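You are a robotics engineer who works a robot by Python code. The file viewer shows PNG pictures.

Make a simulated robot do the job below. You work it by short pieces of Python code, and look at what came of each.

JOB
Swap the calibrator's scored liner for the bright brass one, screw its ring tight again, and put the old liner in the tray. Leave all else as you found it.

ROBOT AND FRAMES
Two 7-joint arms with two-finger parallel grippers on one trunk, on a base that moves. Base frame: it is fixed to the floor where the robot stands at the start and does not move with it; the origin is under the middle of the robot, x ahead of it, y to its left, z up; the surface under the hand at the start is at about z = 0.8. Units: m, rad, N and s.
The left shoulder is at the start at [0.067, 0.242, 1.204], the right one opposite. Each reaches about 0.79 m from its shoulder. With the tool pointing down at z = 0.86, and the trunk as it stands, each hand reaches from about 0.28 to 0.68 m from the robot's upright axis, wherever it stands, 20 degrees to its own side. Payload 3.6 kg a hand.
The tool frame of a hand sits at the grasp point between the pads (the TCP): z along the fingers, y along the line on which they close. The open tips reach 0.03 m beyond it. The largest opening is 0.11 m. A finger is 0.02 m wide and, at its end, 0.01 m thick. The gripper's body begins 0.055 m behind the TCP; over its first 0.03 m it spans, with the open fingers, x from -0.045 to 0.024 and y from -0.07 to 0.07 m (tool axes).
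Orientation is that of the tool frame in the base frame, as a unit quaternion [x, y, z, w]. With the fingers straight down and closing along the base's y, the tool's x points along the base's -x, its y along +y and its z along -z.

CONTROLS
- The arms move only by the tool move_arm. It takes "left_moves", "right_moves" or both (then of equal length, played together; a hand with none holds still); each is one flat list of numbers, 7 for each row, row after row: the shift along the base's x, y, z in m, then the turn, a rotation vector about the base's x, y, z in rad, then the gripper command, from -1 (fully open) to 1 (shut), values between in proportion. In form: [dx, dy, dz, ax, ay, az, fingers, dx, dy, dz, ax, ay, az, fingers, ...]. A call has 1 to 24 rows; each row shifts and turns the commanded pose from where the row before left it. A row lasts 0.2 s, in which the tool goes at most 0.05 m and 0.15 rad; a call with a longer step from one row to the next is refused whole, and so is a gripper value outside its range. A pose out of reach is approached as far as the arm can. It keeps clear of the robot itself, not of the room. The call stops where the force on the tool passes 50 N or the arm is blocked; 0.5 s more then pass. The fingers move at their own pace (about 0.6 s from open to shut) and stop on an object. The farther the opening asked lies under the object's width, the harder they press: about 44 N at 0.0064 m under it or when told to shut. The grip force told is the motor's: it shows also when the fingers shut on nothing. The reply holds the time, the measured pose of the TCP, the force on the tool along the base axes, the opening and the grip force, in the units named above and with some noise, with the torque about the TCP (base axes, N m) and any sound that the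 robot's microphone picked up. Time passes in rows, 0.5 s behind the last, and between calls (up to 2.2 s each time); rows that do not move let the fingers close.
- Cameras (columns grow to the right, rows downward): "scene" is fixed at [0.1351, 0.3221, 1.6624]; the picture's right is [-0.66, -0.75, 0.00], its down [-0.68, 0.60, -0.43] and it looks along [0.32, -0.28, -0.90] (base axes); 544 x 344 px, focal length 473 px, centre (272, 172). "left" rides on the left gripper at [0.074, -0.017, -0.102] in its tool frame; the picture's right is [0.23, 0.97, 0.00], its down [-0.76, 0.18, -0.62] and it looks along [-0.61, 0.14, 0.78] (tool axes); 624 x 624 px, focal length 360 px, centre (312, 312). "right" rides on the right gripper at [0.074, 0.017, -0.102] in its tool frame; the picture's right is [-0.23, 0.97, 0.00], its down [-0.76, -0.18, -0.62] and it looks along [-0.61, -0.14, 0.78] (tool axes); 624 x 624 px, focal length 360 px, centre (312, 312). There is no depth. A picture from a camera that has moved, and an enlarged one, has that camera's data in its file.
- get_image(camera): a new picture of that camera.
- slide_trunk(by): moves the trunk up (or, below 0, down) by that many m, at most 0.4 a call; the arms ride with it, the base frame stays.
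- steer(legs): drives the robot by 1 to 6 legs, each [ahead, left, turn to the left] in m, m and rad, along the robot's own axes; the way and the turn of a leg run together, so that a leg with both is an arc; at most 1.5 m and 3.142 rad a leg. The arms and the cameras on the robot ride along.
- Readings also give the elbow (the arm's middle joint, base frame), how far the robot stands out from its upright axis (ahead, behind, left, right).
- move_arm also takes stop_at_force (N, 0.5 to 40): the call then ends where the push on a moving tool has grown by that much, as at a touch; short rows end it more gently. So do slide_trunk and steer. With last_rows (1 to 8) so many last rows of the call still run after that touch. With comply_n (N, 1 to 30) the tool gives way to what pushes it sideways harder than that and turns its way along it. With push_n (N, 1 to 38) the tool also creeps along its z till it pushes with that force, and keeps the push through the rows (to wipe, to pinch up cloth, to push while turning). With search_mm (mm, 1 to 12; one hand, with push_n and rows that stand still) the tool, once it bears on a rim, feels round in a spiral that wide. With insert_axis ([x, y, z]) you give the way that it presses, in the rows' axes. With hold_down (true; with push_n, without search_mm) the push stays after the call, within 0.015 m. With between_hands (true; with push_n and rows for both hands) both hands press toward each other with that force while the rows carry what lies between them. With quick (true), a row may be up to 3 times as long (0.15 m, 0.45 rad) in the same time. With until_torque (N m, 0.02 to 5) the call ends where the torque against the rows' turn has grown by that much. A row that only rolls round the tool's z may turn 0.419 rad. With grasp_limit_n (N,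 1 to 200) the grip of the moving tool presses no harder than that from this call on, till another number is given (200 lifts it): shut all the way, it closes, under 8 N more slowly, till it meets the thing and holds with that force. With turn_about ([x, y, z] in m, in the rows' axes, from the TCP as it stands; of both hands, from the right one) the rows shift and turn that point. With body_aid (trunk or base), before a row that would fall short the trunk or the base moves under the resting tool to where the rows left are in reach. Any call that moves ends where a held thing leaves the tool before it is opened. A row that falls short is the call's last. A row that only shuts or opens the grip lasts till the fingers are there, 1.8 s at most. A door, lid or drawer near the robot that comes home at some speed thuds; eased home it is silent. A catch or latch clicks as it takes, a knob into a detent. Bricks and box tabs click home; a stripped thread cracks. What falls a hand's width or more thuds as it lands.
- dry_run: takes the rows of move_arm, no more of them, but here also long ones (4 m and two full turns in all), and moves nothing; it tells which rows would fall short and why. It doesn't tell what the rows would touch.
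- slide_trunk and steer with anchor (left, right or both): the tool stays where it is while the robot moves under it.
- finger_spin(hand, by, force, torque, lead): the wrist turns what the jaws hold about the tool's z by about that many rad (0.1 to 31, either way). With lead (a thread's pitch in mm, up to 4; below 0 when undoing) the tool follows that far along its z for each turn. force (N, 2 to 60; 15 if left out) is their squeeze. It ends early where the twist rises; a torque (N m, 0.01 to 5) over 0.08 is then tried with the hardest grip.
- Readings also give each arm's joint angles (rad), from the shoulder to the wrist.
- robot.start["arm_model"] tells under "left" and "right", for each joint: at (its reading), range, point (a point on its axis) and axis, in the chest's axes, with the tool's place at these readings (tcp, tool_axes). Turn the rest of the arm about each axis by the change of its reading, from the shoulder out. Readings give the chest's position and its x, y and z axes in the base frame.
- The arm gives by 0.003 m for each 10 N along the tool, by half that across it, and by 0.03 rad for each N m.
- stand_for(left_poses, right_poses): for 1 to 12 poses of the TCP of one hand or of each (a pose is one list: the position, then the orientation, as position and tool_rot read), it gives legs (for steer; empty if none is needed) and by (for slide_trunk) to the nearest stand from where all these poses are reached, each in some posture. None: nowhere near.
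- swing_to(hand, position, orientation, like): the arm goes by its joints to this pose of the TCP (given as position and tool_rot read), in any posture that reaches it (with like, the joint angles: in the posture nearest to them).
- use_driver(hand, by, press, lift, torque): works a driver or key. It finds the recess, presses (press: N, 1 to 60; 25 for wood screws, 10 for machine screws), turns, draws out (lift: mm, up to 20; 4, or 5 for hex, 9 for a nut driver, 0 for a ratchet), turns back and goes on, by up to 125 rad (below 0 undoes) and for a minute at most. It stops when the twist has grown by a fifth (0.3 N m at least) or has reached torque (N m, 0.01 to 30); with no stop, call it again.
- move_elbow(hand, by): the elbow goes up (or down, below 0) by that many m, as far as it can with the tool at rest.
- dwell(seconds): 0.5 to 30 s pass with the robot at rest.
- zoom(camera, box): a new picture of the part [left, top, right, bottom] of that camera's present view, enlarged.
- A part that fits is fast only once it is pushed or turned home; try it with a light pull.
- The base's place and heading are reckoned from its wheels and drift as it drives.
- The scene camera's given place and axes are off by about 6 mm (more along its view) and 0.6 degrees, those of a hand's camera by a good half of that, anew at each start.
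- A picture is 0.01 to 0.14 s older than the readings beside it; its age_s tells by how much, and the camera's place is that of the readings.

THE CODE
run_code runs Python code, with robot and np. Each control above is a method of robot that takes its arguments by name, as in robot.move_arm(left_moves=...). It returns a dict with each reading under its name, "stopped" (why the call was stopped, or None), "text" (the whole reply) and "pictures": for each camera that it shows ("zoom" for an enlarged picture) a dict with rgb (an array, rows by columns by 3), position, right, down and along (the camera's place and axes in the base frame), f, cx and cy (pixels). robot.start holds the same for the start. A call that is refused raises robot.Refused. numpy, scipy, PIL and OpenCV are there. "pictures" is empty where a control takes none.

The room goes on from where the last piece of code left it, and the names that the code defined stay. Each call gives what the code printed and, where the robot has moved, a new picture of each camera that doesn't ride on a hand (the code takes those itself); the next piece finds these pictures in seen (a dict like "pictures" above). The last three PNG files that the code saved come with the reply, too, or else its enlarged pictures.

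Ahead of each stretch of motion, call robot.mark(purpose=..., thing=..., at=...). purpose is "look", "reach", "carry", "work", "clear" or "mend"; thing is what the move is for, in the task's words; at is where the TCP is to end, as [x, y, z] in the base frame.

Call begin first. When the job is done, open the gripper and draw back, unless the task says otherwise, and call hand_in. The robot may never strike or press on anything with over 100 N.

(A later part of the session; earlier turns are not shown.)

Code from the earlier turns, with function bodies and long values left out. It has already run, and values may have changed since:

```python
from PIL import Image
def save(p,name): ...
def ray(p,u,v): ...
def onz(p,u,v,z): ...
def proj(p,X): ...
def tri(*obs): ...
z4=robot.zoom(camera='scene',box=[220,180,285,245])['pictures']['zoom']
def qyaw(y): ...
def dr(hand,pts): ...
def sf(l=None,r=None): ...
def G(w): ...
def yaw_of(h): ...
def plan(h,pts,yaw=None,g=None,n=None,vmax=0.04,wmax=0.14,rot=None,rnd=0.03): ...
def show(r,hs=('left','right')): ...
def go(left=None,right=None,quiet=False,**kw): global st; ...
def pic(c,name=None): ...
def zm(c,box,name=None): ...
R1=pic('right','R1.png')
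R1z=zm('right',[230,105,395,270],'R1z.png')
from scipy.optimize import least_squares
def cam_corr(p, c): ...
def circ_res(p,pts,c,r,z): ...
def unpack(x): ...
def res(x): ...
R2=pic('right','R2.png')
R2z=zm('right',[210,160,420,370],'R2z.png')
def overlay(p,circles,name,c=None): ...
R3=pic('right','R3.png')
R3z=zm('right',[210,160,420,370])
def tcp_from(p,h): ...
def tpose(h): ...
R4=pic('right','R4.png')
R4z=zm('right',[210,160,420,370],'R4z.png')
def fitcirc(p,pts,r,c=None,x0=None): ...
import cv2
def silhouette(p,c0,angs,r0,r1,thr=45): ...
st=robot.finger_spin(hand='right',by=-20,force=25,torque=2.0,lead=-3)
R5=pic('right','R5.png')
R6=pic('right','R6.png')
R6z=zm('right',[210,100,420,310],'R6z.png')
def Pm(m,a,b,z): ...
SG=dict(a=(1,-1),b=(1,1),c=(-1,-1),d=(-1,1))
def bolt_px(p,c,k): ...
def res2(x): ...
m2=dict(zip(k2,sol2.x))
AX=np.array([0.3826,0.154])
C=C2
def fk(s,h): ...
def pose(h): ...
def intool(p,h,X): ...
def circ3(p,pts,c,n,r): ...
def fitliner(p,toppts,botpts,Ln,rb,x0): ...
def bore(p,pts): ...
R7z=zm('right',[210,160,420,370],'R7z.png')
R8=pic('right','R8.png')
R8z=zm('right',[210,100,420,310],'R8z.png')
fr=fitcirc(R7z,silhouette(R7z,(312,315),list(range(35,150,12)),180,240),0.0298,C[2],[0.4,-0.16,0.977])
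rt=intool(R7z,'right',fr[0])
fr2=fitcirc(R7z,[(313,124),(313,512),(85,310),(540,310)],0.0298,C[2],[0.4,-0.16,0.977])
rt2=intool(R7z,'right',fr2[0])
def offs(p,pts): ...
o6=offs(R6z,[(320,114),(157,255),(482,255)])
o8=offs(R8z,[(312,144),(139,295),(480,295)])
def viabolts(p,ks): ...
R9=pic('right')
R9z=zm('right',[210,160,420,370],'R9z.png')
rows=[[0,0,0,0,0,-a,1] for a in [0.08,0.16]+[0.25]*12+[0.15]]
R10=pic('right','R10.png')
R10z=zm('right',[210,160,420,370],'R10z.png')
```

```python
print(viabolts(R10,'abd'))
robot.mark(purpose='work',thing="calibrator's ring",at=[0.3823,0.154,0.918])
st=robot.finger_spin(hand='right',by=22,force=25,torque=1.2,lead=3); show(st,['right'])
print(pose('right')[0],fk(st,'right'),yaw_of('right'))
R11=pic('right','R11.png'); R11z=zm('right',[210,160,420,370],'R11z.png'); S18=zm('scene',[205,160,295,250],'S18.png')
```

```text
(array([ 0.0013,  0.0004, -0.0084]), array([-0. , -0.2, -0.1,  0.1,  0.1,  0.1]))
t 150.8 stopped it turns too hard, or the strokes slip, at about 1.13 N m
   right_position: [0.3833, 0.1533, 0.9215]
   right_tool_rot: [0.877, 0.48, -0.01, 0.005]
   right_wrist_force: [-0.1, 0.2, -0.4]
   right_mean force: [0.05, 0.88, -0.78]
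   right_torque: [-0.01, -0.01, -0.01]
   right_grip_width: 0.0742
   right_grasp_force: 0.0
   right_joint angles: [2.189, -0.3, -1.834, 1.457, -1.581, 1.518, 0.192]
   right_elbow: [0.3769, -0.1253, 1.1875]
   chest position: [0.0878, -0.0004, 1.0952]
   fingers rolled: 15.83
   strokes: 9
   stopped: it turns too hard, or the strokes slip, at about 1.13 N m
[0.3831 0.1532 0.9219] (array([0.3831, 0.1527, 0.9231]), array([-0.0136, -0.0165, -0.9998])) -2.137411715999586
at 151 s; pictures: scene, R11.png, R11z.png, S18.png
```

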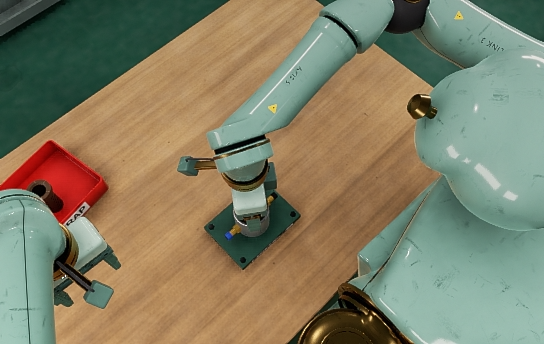

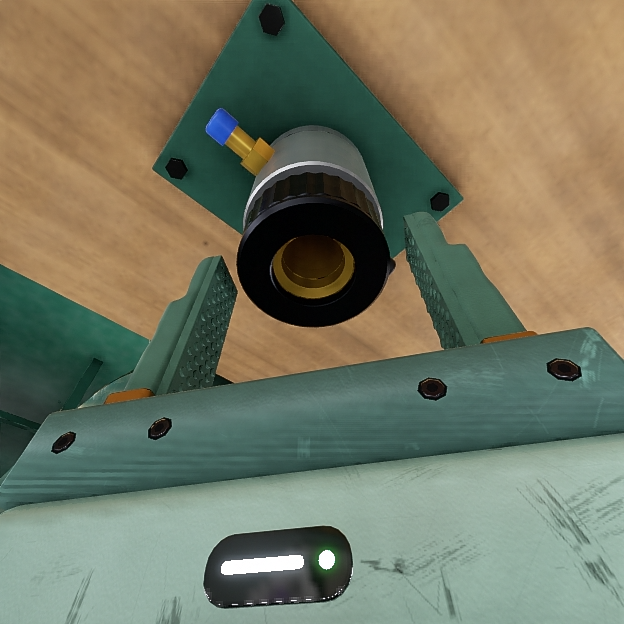

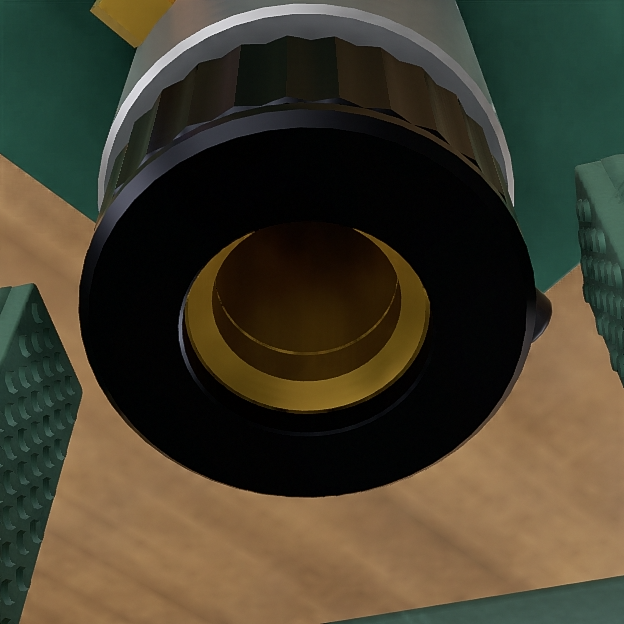

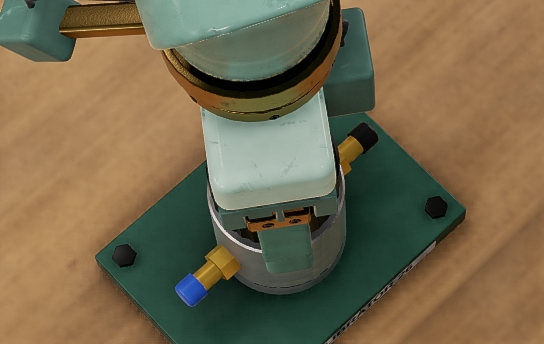

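```python
from scipy.ndimage import map_coordinates
def edgepts(p,q,c,r,z,angs,sign,win=7):
    g=cv2.GaussianBlur(p['rgb'].astype(np.float32).mean(2),(0,0),0.8); out=[]
    a0=np.arctan2(*(q['position'][:2]-c)[::-1])
    for a in np.radians(angs)+a0:
        e=np.array([np.cos(a),np.sin(a)]); u=proj(q,np.r_[c+r*e,z]); n=proj(q,np.r_[c+(r+0.001)*e,z])-u; n/=np.linalg.norm(n)
        t=np.arange(-win,win+.01,0.25); val=map_coordinates(g,[u[1]+t*n[1]-.5,u[0]+t*n[0]-.5],order=3)
        d=np.clip(sign*np.gradient(val),0,None); i=np.argmax(d)
        if d[i]<1.5 or i<4 or i>len(t)-5: continue
        w=d[i-4:i+5]; out.append(tuple(u+n*(t[i-4:i+5]@w/w.sum())))
    return out
def ringheight(p,ringpts,bodypt):
    q=cam_corr(p,C[2]); x=fitcirc(p,ringpts,0.0298,C[2])[0]
    rp=edgepts(p,q,x[:2],0.0298,x[2],list(range(85,276,5)),+1)
    s=least_squares(lambda x:circ_res(q,rp,x[:2],0.0298,x[2]),x,x_scale=0.001,loss='soft_l1'); x=s.x
    zb=least_squares(lambda z:circ_res(q,[bodypt],x[:2],0.0312,z[0]),[0.877]).x[0]
    bp=edgepts(p,q,x[:2],0.0312,zb,list(range(-30,31,3)),+1,win=4)
    sb=least_squares(lambda z:circ_res(q,bp,x[:2],0.0312,z[0]),[zb],loss='soft_l1')
    return np.round(x,4),round((x[2]-sb.x[0])*1000,2),len(rp),round(np.std(s.fun),2),len(bp),round(np.std(sb.fun),2)
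print('found  R1',ringheight(R1z,[(308,594),(81,375),(536,375)],(310,88)))
print('found  R2',ringheight(R2z,[(308,519),(78,318),(540,318)],(308,31)))
print('found  R3',ringheight(R3z,[(310,531),(73,322),(548,322)],(308,35)))
print('-0.5 turn',ringheight(R4z,[(308,521),(78,322),(539,322)],(308,35)))
print('rest     ',ringheight(R9z,[(312,510),(85,310),(540,310)],(312,14)))
print('+3.4 rad ',ringheight(R10z,[(312,510),(85,310),(540,310)],(312,17)))
print('now      ',ringheight(R11z,[(308,497),(79,300),(536,300)],(308,14)))
```

```text
found  R1 (array([0.3827, 0.1536, 0.9052]), np.float64(27.6), 39, np.float64(2.08), 21, np.float64(0.42))
found  R2 (array([0.3831, 0.1538, 0.906 ]), np.float64(27.6), 39, np.float64(0.82), 21, np.float64(0.43))
found  R3 (array([0.383 , 0.1534, 0.9051]), np.float64(27.28), 39, np.float64(1.21), 21, np.float64(0.45))
-0.5 turn (array([0.3828, 0.1543, 0.9074]), np.float64(29.13), 39, np.float64(0.59), 16, np.float64(0.37))
rest      (array([0.383 , 0.1531, 0.9121]), np.float64(33.26), 38, np.float64(0.73), 17, np.float64(0.48))
+3.4 rad  (array([0.3836, 0.1553, 0.911 ]), np.float64(32.25), 37, np.float64(0.61), 21, np.float64(0.49))
now       (array([0.3816, 0.1542, 0.9043]), np.float64(31.07), 37, np.float64(1.25), 21, np.float64(0.79))
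at 151 s; pictures: none, as the robot has not moved
```

```python
def boltshift(p,ks):
    q=cam_corr(p,C[2]); obs=[(k,bolt_px(p,C[2],k)) for k in ks]
    s=least_squares(lambda x:np.concatenate([proj(q,Pm(m2,SG[k][0]*m2['ba'],SG[k][1]*m2['bb'],m2['bz'])+x)-uv for k,uv in obs]),np.zeros(3))
    return s.x,np.abs(s.fun).max()
ims=[]
for n,P_,ks,p,pts in (('found R1',R1,'bcd',R1z,[(308,594),(81,375),(536,375)]),('found R2',R2,'bd',R2z,[(308,519),(78,318),(540,318)]),('found R3',R3,'bd',R3z,[(310,531),(73,322),(548,322)]),
        ('half off',R4,'cd',R4z,[(308,521),(78,322),(539,322)]),('rest',R9,'acd',R9z,[(312,510),(85,310),(540,310)]),('3.4',R10,'abd',R10z,[(312,510),(85,310),(540,310)]),('now',R11,'abd',R11z,[(308,497),(79,300),(536,300)])):
    sh,e=boltshift(P_,ks); q=cam_corr(p,C[2]); q['position']=q['position']-sh
    x=least_squares(lambda x:circ_res(q,pts,x[:2],0.0298,x[2]),[*AX,.906],x_scale=0.001).x
    far=edgepts(p,q,x[:2],0.0298,x[2],list(range(140,221,4)),+1)
    zf=least_squares(lambda z:circ_res(q,far,np.array([m2['cx'],m2['cy']]),0.0298,z[0]),[0.906],loss='soft_l1').x
    print(n,'bolt res',round(e,2),'free fit',x,'coaxial z',zf)
    if n in('found R2','half off','now'):
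        overlay(q,[(m2['cx'],m2['cy'],0.9057,0.0298),(m2['cx'],m2['cy'],m2['nbz'],m2['br'])],'t.png'); ims.append(np.array(Image.open('t.png')))
import os; os.remove('t.png')
Image.fromarray((255*(np.hstack(ims)/255.)**0.55).astype(np.uint8)).save('cmp.png')
```

```text
found R1 bolt res 0.23 free fit [0.3828 0.1534 0.9057] coaxial z [0.9067]
found R2 bolt res 0.19 free fit [0.3832 0.1534 0.9054] coaxial z [0.9059]
found R3 bolt res 0.13 free fit [0.383  0.1539 0.9058] coaxial z [0.9059]
half off bolt res 0.03 free fit [0.383  0.1537 0.9063] coaxial z [0.9069]
rest bolt res 0.19 free fit [0.3834 0.1545 0.911 ] coaxial z [0.9121]
3.4 bolt res 0.17 free fit [0.3819 0.1536 0.91  ] coaxial z [0.9111]
now bolt res 0.29 free fit [0.3826 0.1535 0.9056] coaxial z [0.9061]
at 151 s; pictures: cmp.png
```

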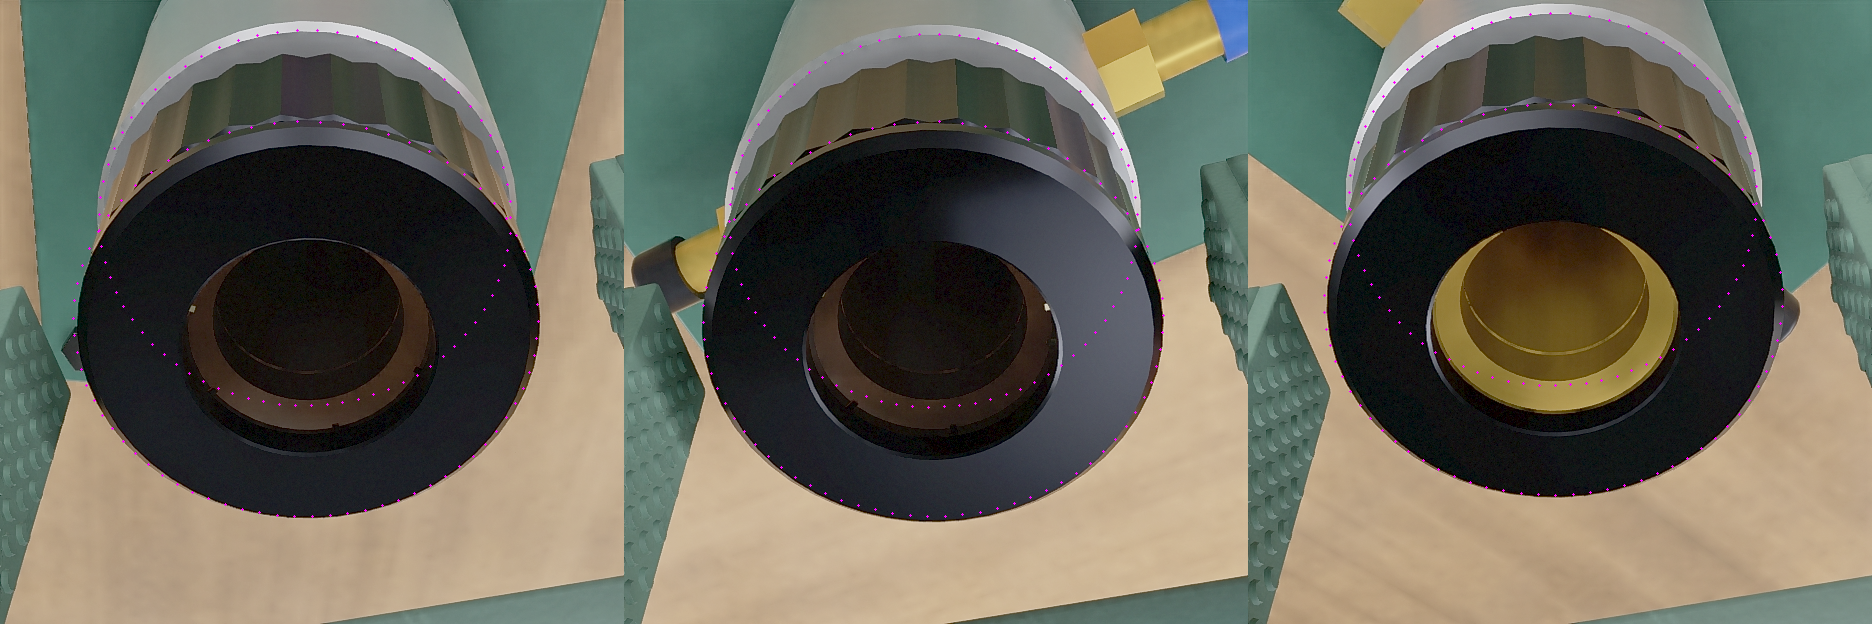

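```python
cc=np.array([m2['cx'],m2['cy']])
def fine(P_,ks,p,z0):
    sh,e=boltshift(P_,ks); q=cam_corr(p,C[2]); q['position']=q['position']-sh
    far=edgepts(p,q,cc,0.0298,z0,list(range(115,246,3)),+1,win=6)
    near=edgepts(p,q,cc,0.0281,z0+0.0015,list(range(-40,41,3)),+1,win=7)
    bp=edgepts(p,q,cc,m2['br'],m2['nbz'],list(range(-45,46,3)),+1,win=4)
    def f(x):
        qq=dict(q); qq['position']=q['position']-np.r_[x[:2],0]
        return np.r_[circ_res(qq,far,cc,0.0298,x[2]),circ_res(qq,bp,cc,m2['br'],m2['nbz'])]
    s=least_squares(f,[0,0,z0],x_scale=0.001,loss='soft_l1')
    return s.x*1000,len(far),len(bp),round(s.fun.std(),2),p['along']-P_['along']
for n,P_,ks,p,z0 in (('found R2',R2,'bd',R2z,.9059),('found R3',R3,'bd',R3z,.9059),('half off',R4,'cd',R4z,.9069),('rest',R9,'acd',R9z,.912),('3.4',R10,'abd',R10z,.911),('now',R11,'abd',R11z,.906)):
    print(n,fine(P_,ks,p,z0))
```

```text
found R2 (array([  0.3349,  -0.1068, 905.7046]), 44, 31, np.float64(0.79), array([0., 0., 0.]))
found R3 (array([  0.27  ,  -0.1078, 905.697 ]), 43, 31, np.float64(0.87), array([0., 0., 0.]))
half off (array([  0.0833,  -0.1138, 906.796 ]), 44, 26, np.float64(0.53), array([0., 0., 0.]))
rest (array([  0.1444,   0.0803, 911.9297]), 44, 27, np.float64(0.53), array([0., 0., 0.]))
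3.4 (array([ -0.1742,  -0.106 , 910.935 ]), 44, 31, np.float64(0.47), array([0., 0., 0.]))
now (array([ -0.0179,  -0.1331, 905.9281]), 44, 31, np.float64(0.83), array([0., 0., 0.]))
at 151 s; pictures: none, as the robot has not moved
```

```python
y0=yaw_of('right')
robot.mark(purpose='work',thing="calibrator's ring",at=[0.3826,0.154,0.92])
go(right=np.vstack([plan('right',[[0.3826,0.1538,0.92]],yaw=y0,g=G(0.068),n=1),[0,0,0,0,0,0,1]]),grasp_limit_n=200,quiet=True)
print(st['right_grip_width'],st['right_grasp_force'],st['right_wrist_force'],st['right_torque']); y1=yaw_of('right')
R12z=zm('right',[210,160,420,370],'R12z.png')
go(right=[[0,0,0,0,0,-0.011,1]]*24,until_torque=1.35); print('turned',yaw_of('right')-y1)
R13z=zm('right',[210,160,420,370],'R13z.png')
```

```text
0.0593 44.4 [-0.4, -2.3, 1.1] [-0.11, -0.01, -0.03]
t 157.7 stopped None
   right_position: [0.3839, 0.1541, 0.9206]
   right_tool_rot: [0.929, 0.37, 0.002, 0.003]
   right_wrist_force: [5.5, -1.2, 2.6]
   right_torque: [0.01, 0.01, 0.61]
   right_grip_width: 0.0586
   right_grasp_force: 41.1
   right_joint angles: [2.187, -0.298, -1.834, 1.473, -1.6, 1.497, 0.466]
   right_elbow: [0.3803, -0.124, 1.1892]
   right joints allow a turn about the tool's z of: [2.443, -3.491]
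   chest position: [0.0884, -0.0006, 1.0951]
turned -0.24736363270985073
at 158 s; pictures: scene, R12z.png, R13z.png
```

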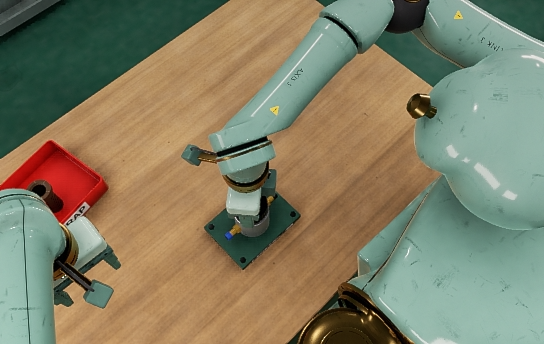

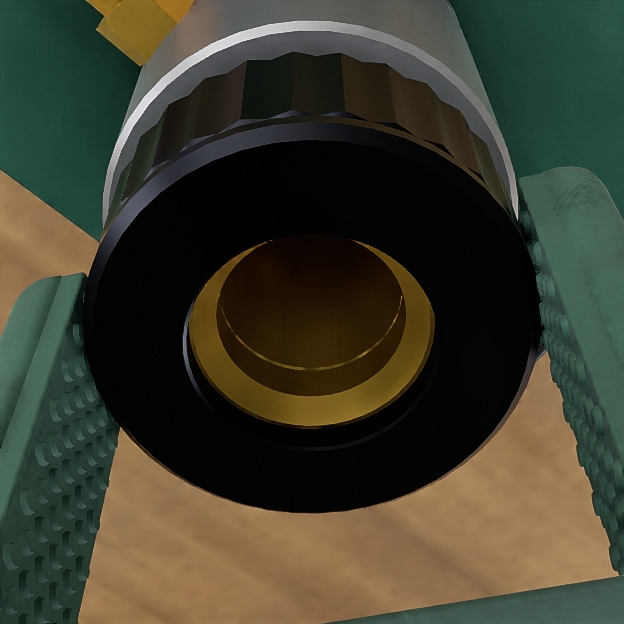

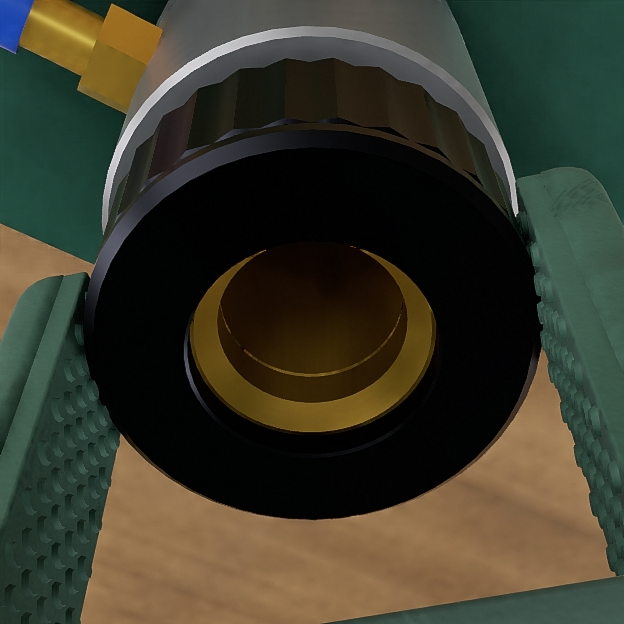

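```python
def phase(p,pts,show_=True):
    q=cam_corr(p,C[2]); x=fitcirc(p,pts,0.0298,C[2])[0]
    for it in range(2):
        rp=edgepts(p,q,x[:2],0.0298,x[2],np.arange(128,232,0.4),+1,win=6)
        x=least_squares(lambda x:circ_res(q,rp,x[:2],0.0298,x[2]),x,x_scale=0.001,loss='soft_l1').x
    x=fitcirc(p,pts,0.0298,C[2])[0]
    X=np.array([onz(q,u,v,x[2])[:2]-x[:2] for u,v in rp]); a=np.unwrap(np.arctan2(X[:,1],X[:,0])); r=np.hypot(*X.T)*1000
    r=r-np.polyval(np.polyfit(a-a.mean(),r,6),a-a.mean())
    sp={N:np.mean(r*np.exp(-1j*N*a))*2 for N in range(20,100)}
    best=sorted(sp,key=lambda N:-abs(sp[N]))[:4]
    return best,{N:(round(abs(sp[N]),3),round(np.degrees(-np.angle(sp[N])/N)%(360/N),2)) for N in (32,36,40,48,64)}
print('after spin ',phase(R11z,[(308,497),(79,300),(536,300)]))
print('before snug',phase(R12z,[(312,513),(84,312),(540,312)]))
print('after snug ',phase(R13z,[(312,519),(84,316),(541,316)]))
def knurl(p,pts,pk):
    q=cam_corr(p,C[2]); x=fitcirc(p,pts,0.0298,C[2])[0]
    X=np.array([onz(q,u,v,x[2]-0.0255)[:2]-x[:2] for u,v in pk]); return np.degrees(np.arctan2(X[:,1],X[:,0]))
print(knurl(R12z,[(312,513),(84,312),(540,312)],[(246,60),(294,52),(341,54),(387,67)]))
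print(knurl(R13z,[(312,519),(84,316),(541,316)],[(238,68),(286,58),(335,58),(382,69)]))
R13=pic('right'); print(fine(R13,'abd',R13z,.906))
```

```text
after spin  ([49, 50, 48, 62], {32: (np.float64(0.013), np.float64(9.43)), 36: (np.float64(0.01), np.float64(8.39)), 40: (np.float64(0.011), np.float64(7.19)), 48: (np.float64(0.02), np.float64(0.49)), 64: (np.float64(0.013), np.float64(3.93))})
before snug ([48, 49, 54, 53], {32: (np.float64(0.001), np.float64(5.21)), 36: (np.float64(0.009), np.float64(5.04)), 40: (np.float64(0.007), np.float64(7.68)), 48: (np.float64(0.023), np.float64(0.77)), 64: (np.float64(0.01), np.float64(3.42))})
after snug  ([49, 48, 50, 47], {32: (np.float64(0.007), np.float64(3.67)), 36: (np.float64(0.009), np.float64(1.56)), 40: (np.float64(0.018), np.float64(2.61)), 48: (np.float64(0.032), np.float64(0.68)), 64: (np.float64(0.005), np.float64(3.35))})
[61.5763 49.0127 36.8567 24.2952]
[49.4026 36.7579 24.1571 11.5906]
(array([ -0.0653,  -0.2155, 905.8278]), 44, 31, np.float64(0.59), array([0., 0., 0.]))
at 158 s; pictures: none, as the robot has not moved
```

```python
END=[0.41,-0.10,1.01]
robot.mark(purpose='clear',thing="calibrator's ring",at=END)
go(right=[[0,0,0,0,0,0,G(0.09)]],quiet=True); print(st['right_grip_width'],st['right_wrist_force'])
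P=pose('right')[0]
rows=plan('right',[P+[0,0,0.075],END],yaw=-1.2,g=-1,rnd=0.03)
go(right=rows)
F1=zm('scene',[220,180,285,245],'F1.png'); F2=zm('scene',[0,120,160,280],'F2.png')
Image.fromarray(np.hstack([z4['rgb'],F1['rgb']])).save('F3.png')
```

```text
0.0894 [0.1, -0.1, -0.2]
t 161.7 stopped None
   right_position: [0.4089, -0.1, 1.0134]
   right_tool_rot: [0.573, 0.819, 0.001, -0.002]
   right_wrist_force: [0.5, 0.4, -0.2]
   right_torque: [0.02, -0.01, 0.01]
   right_grip_width: 0.1101
   right_grasp_force: 0.0
   right_joint angles: [2.416, 0.545, -1.84, 2.089, -1.59, 1.656, -0.993]
   right_elbow: [0.3414, -0.3789, 1.2427]
   right joints allow a turn about the tool's z of: [4.014, -1.92]
   chest position: [0.0879, -0.0002, 1.0952]
at 162 s; pictures: scene, F1.png, F2.png, F3.png
```

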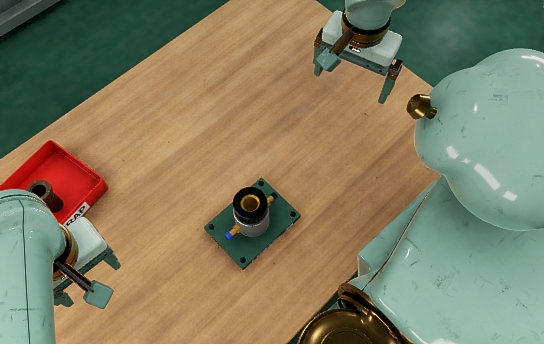

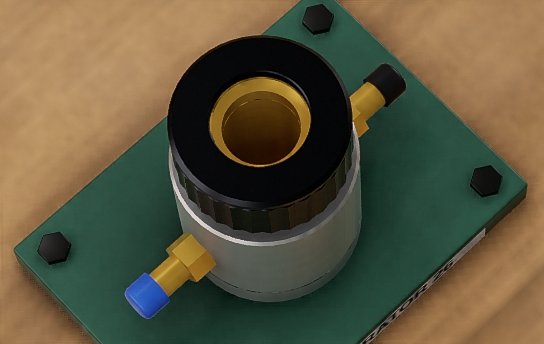

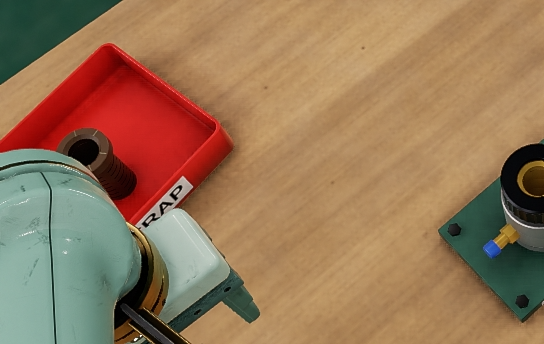

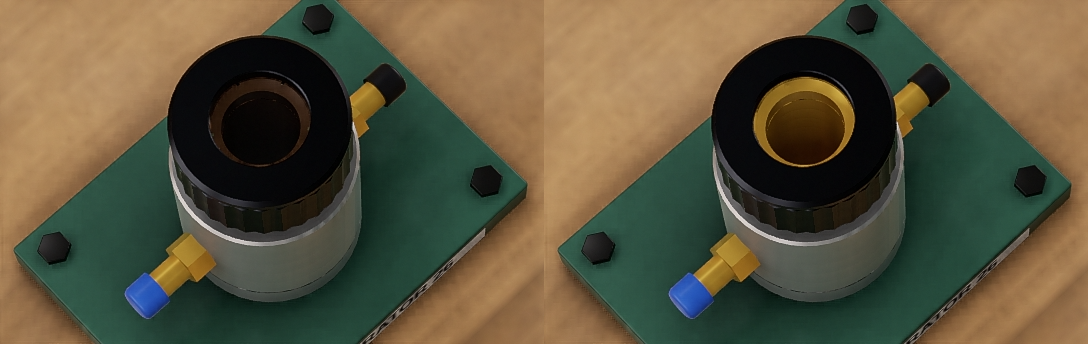

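Request:
hand_in()

```text
Handed in.
```

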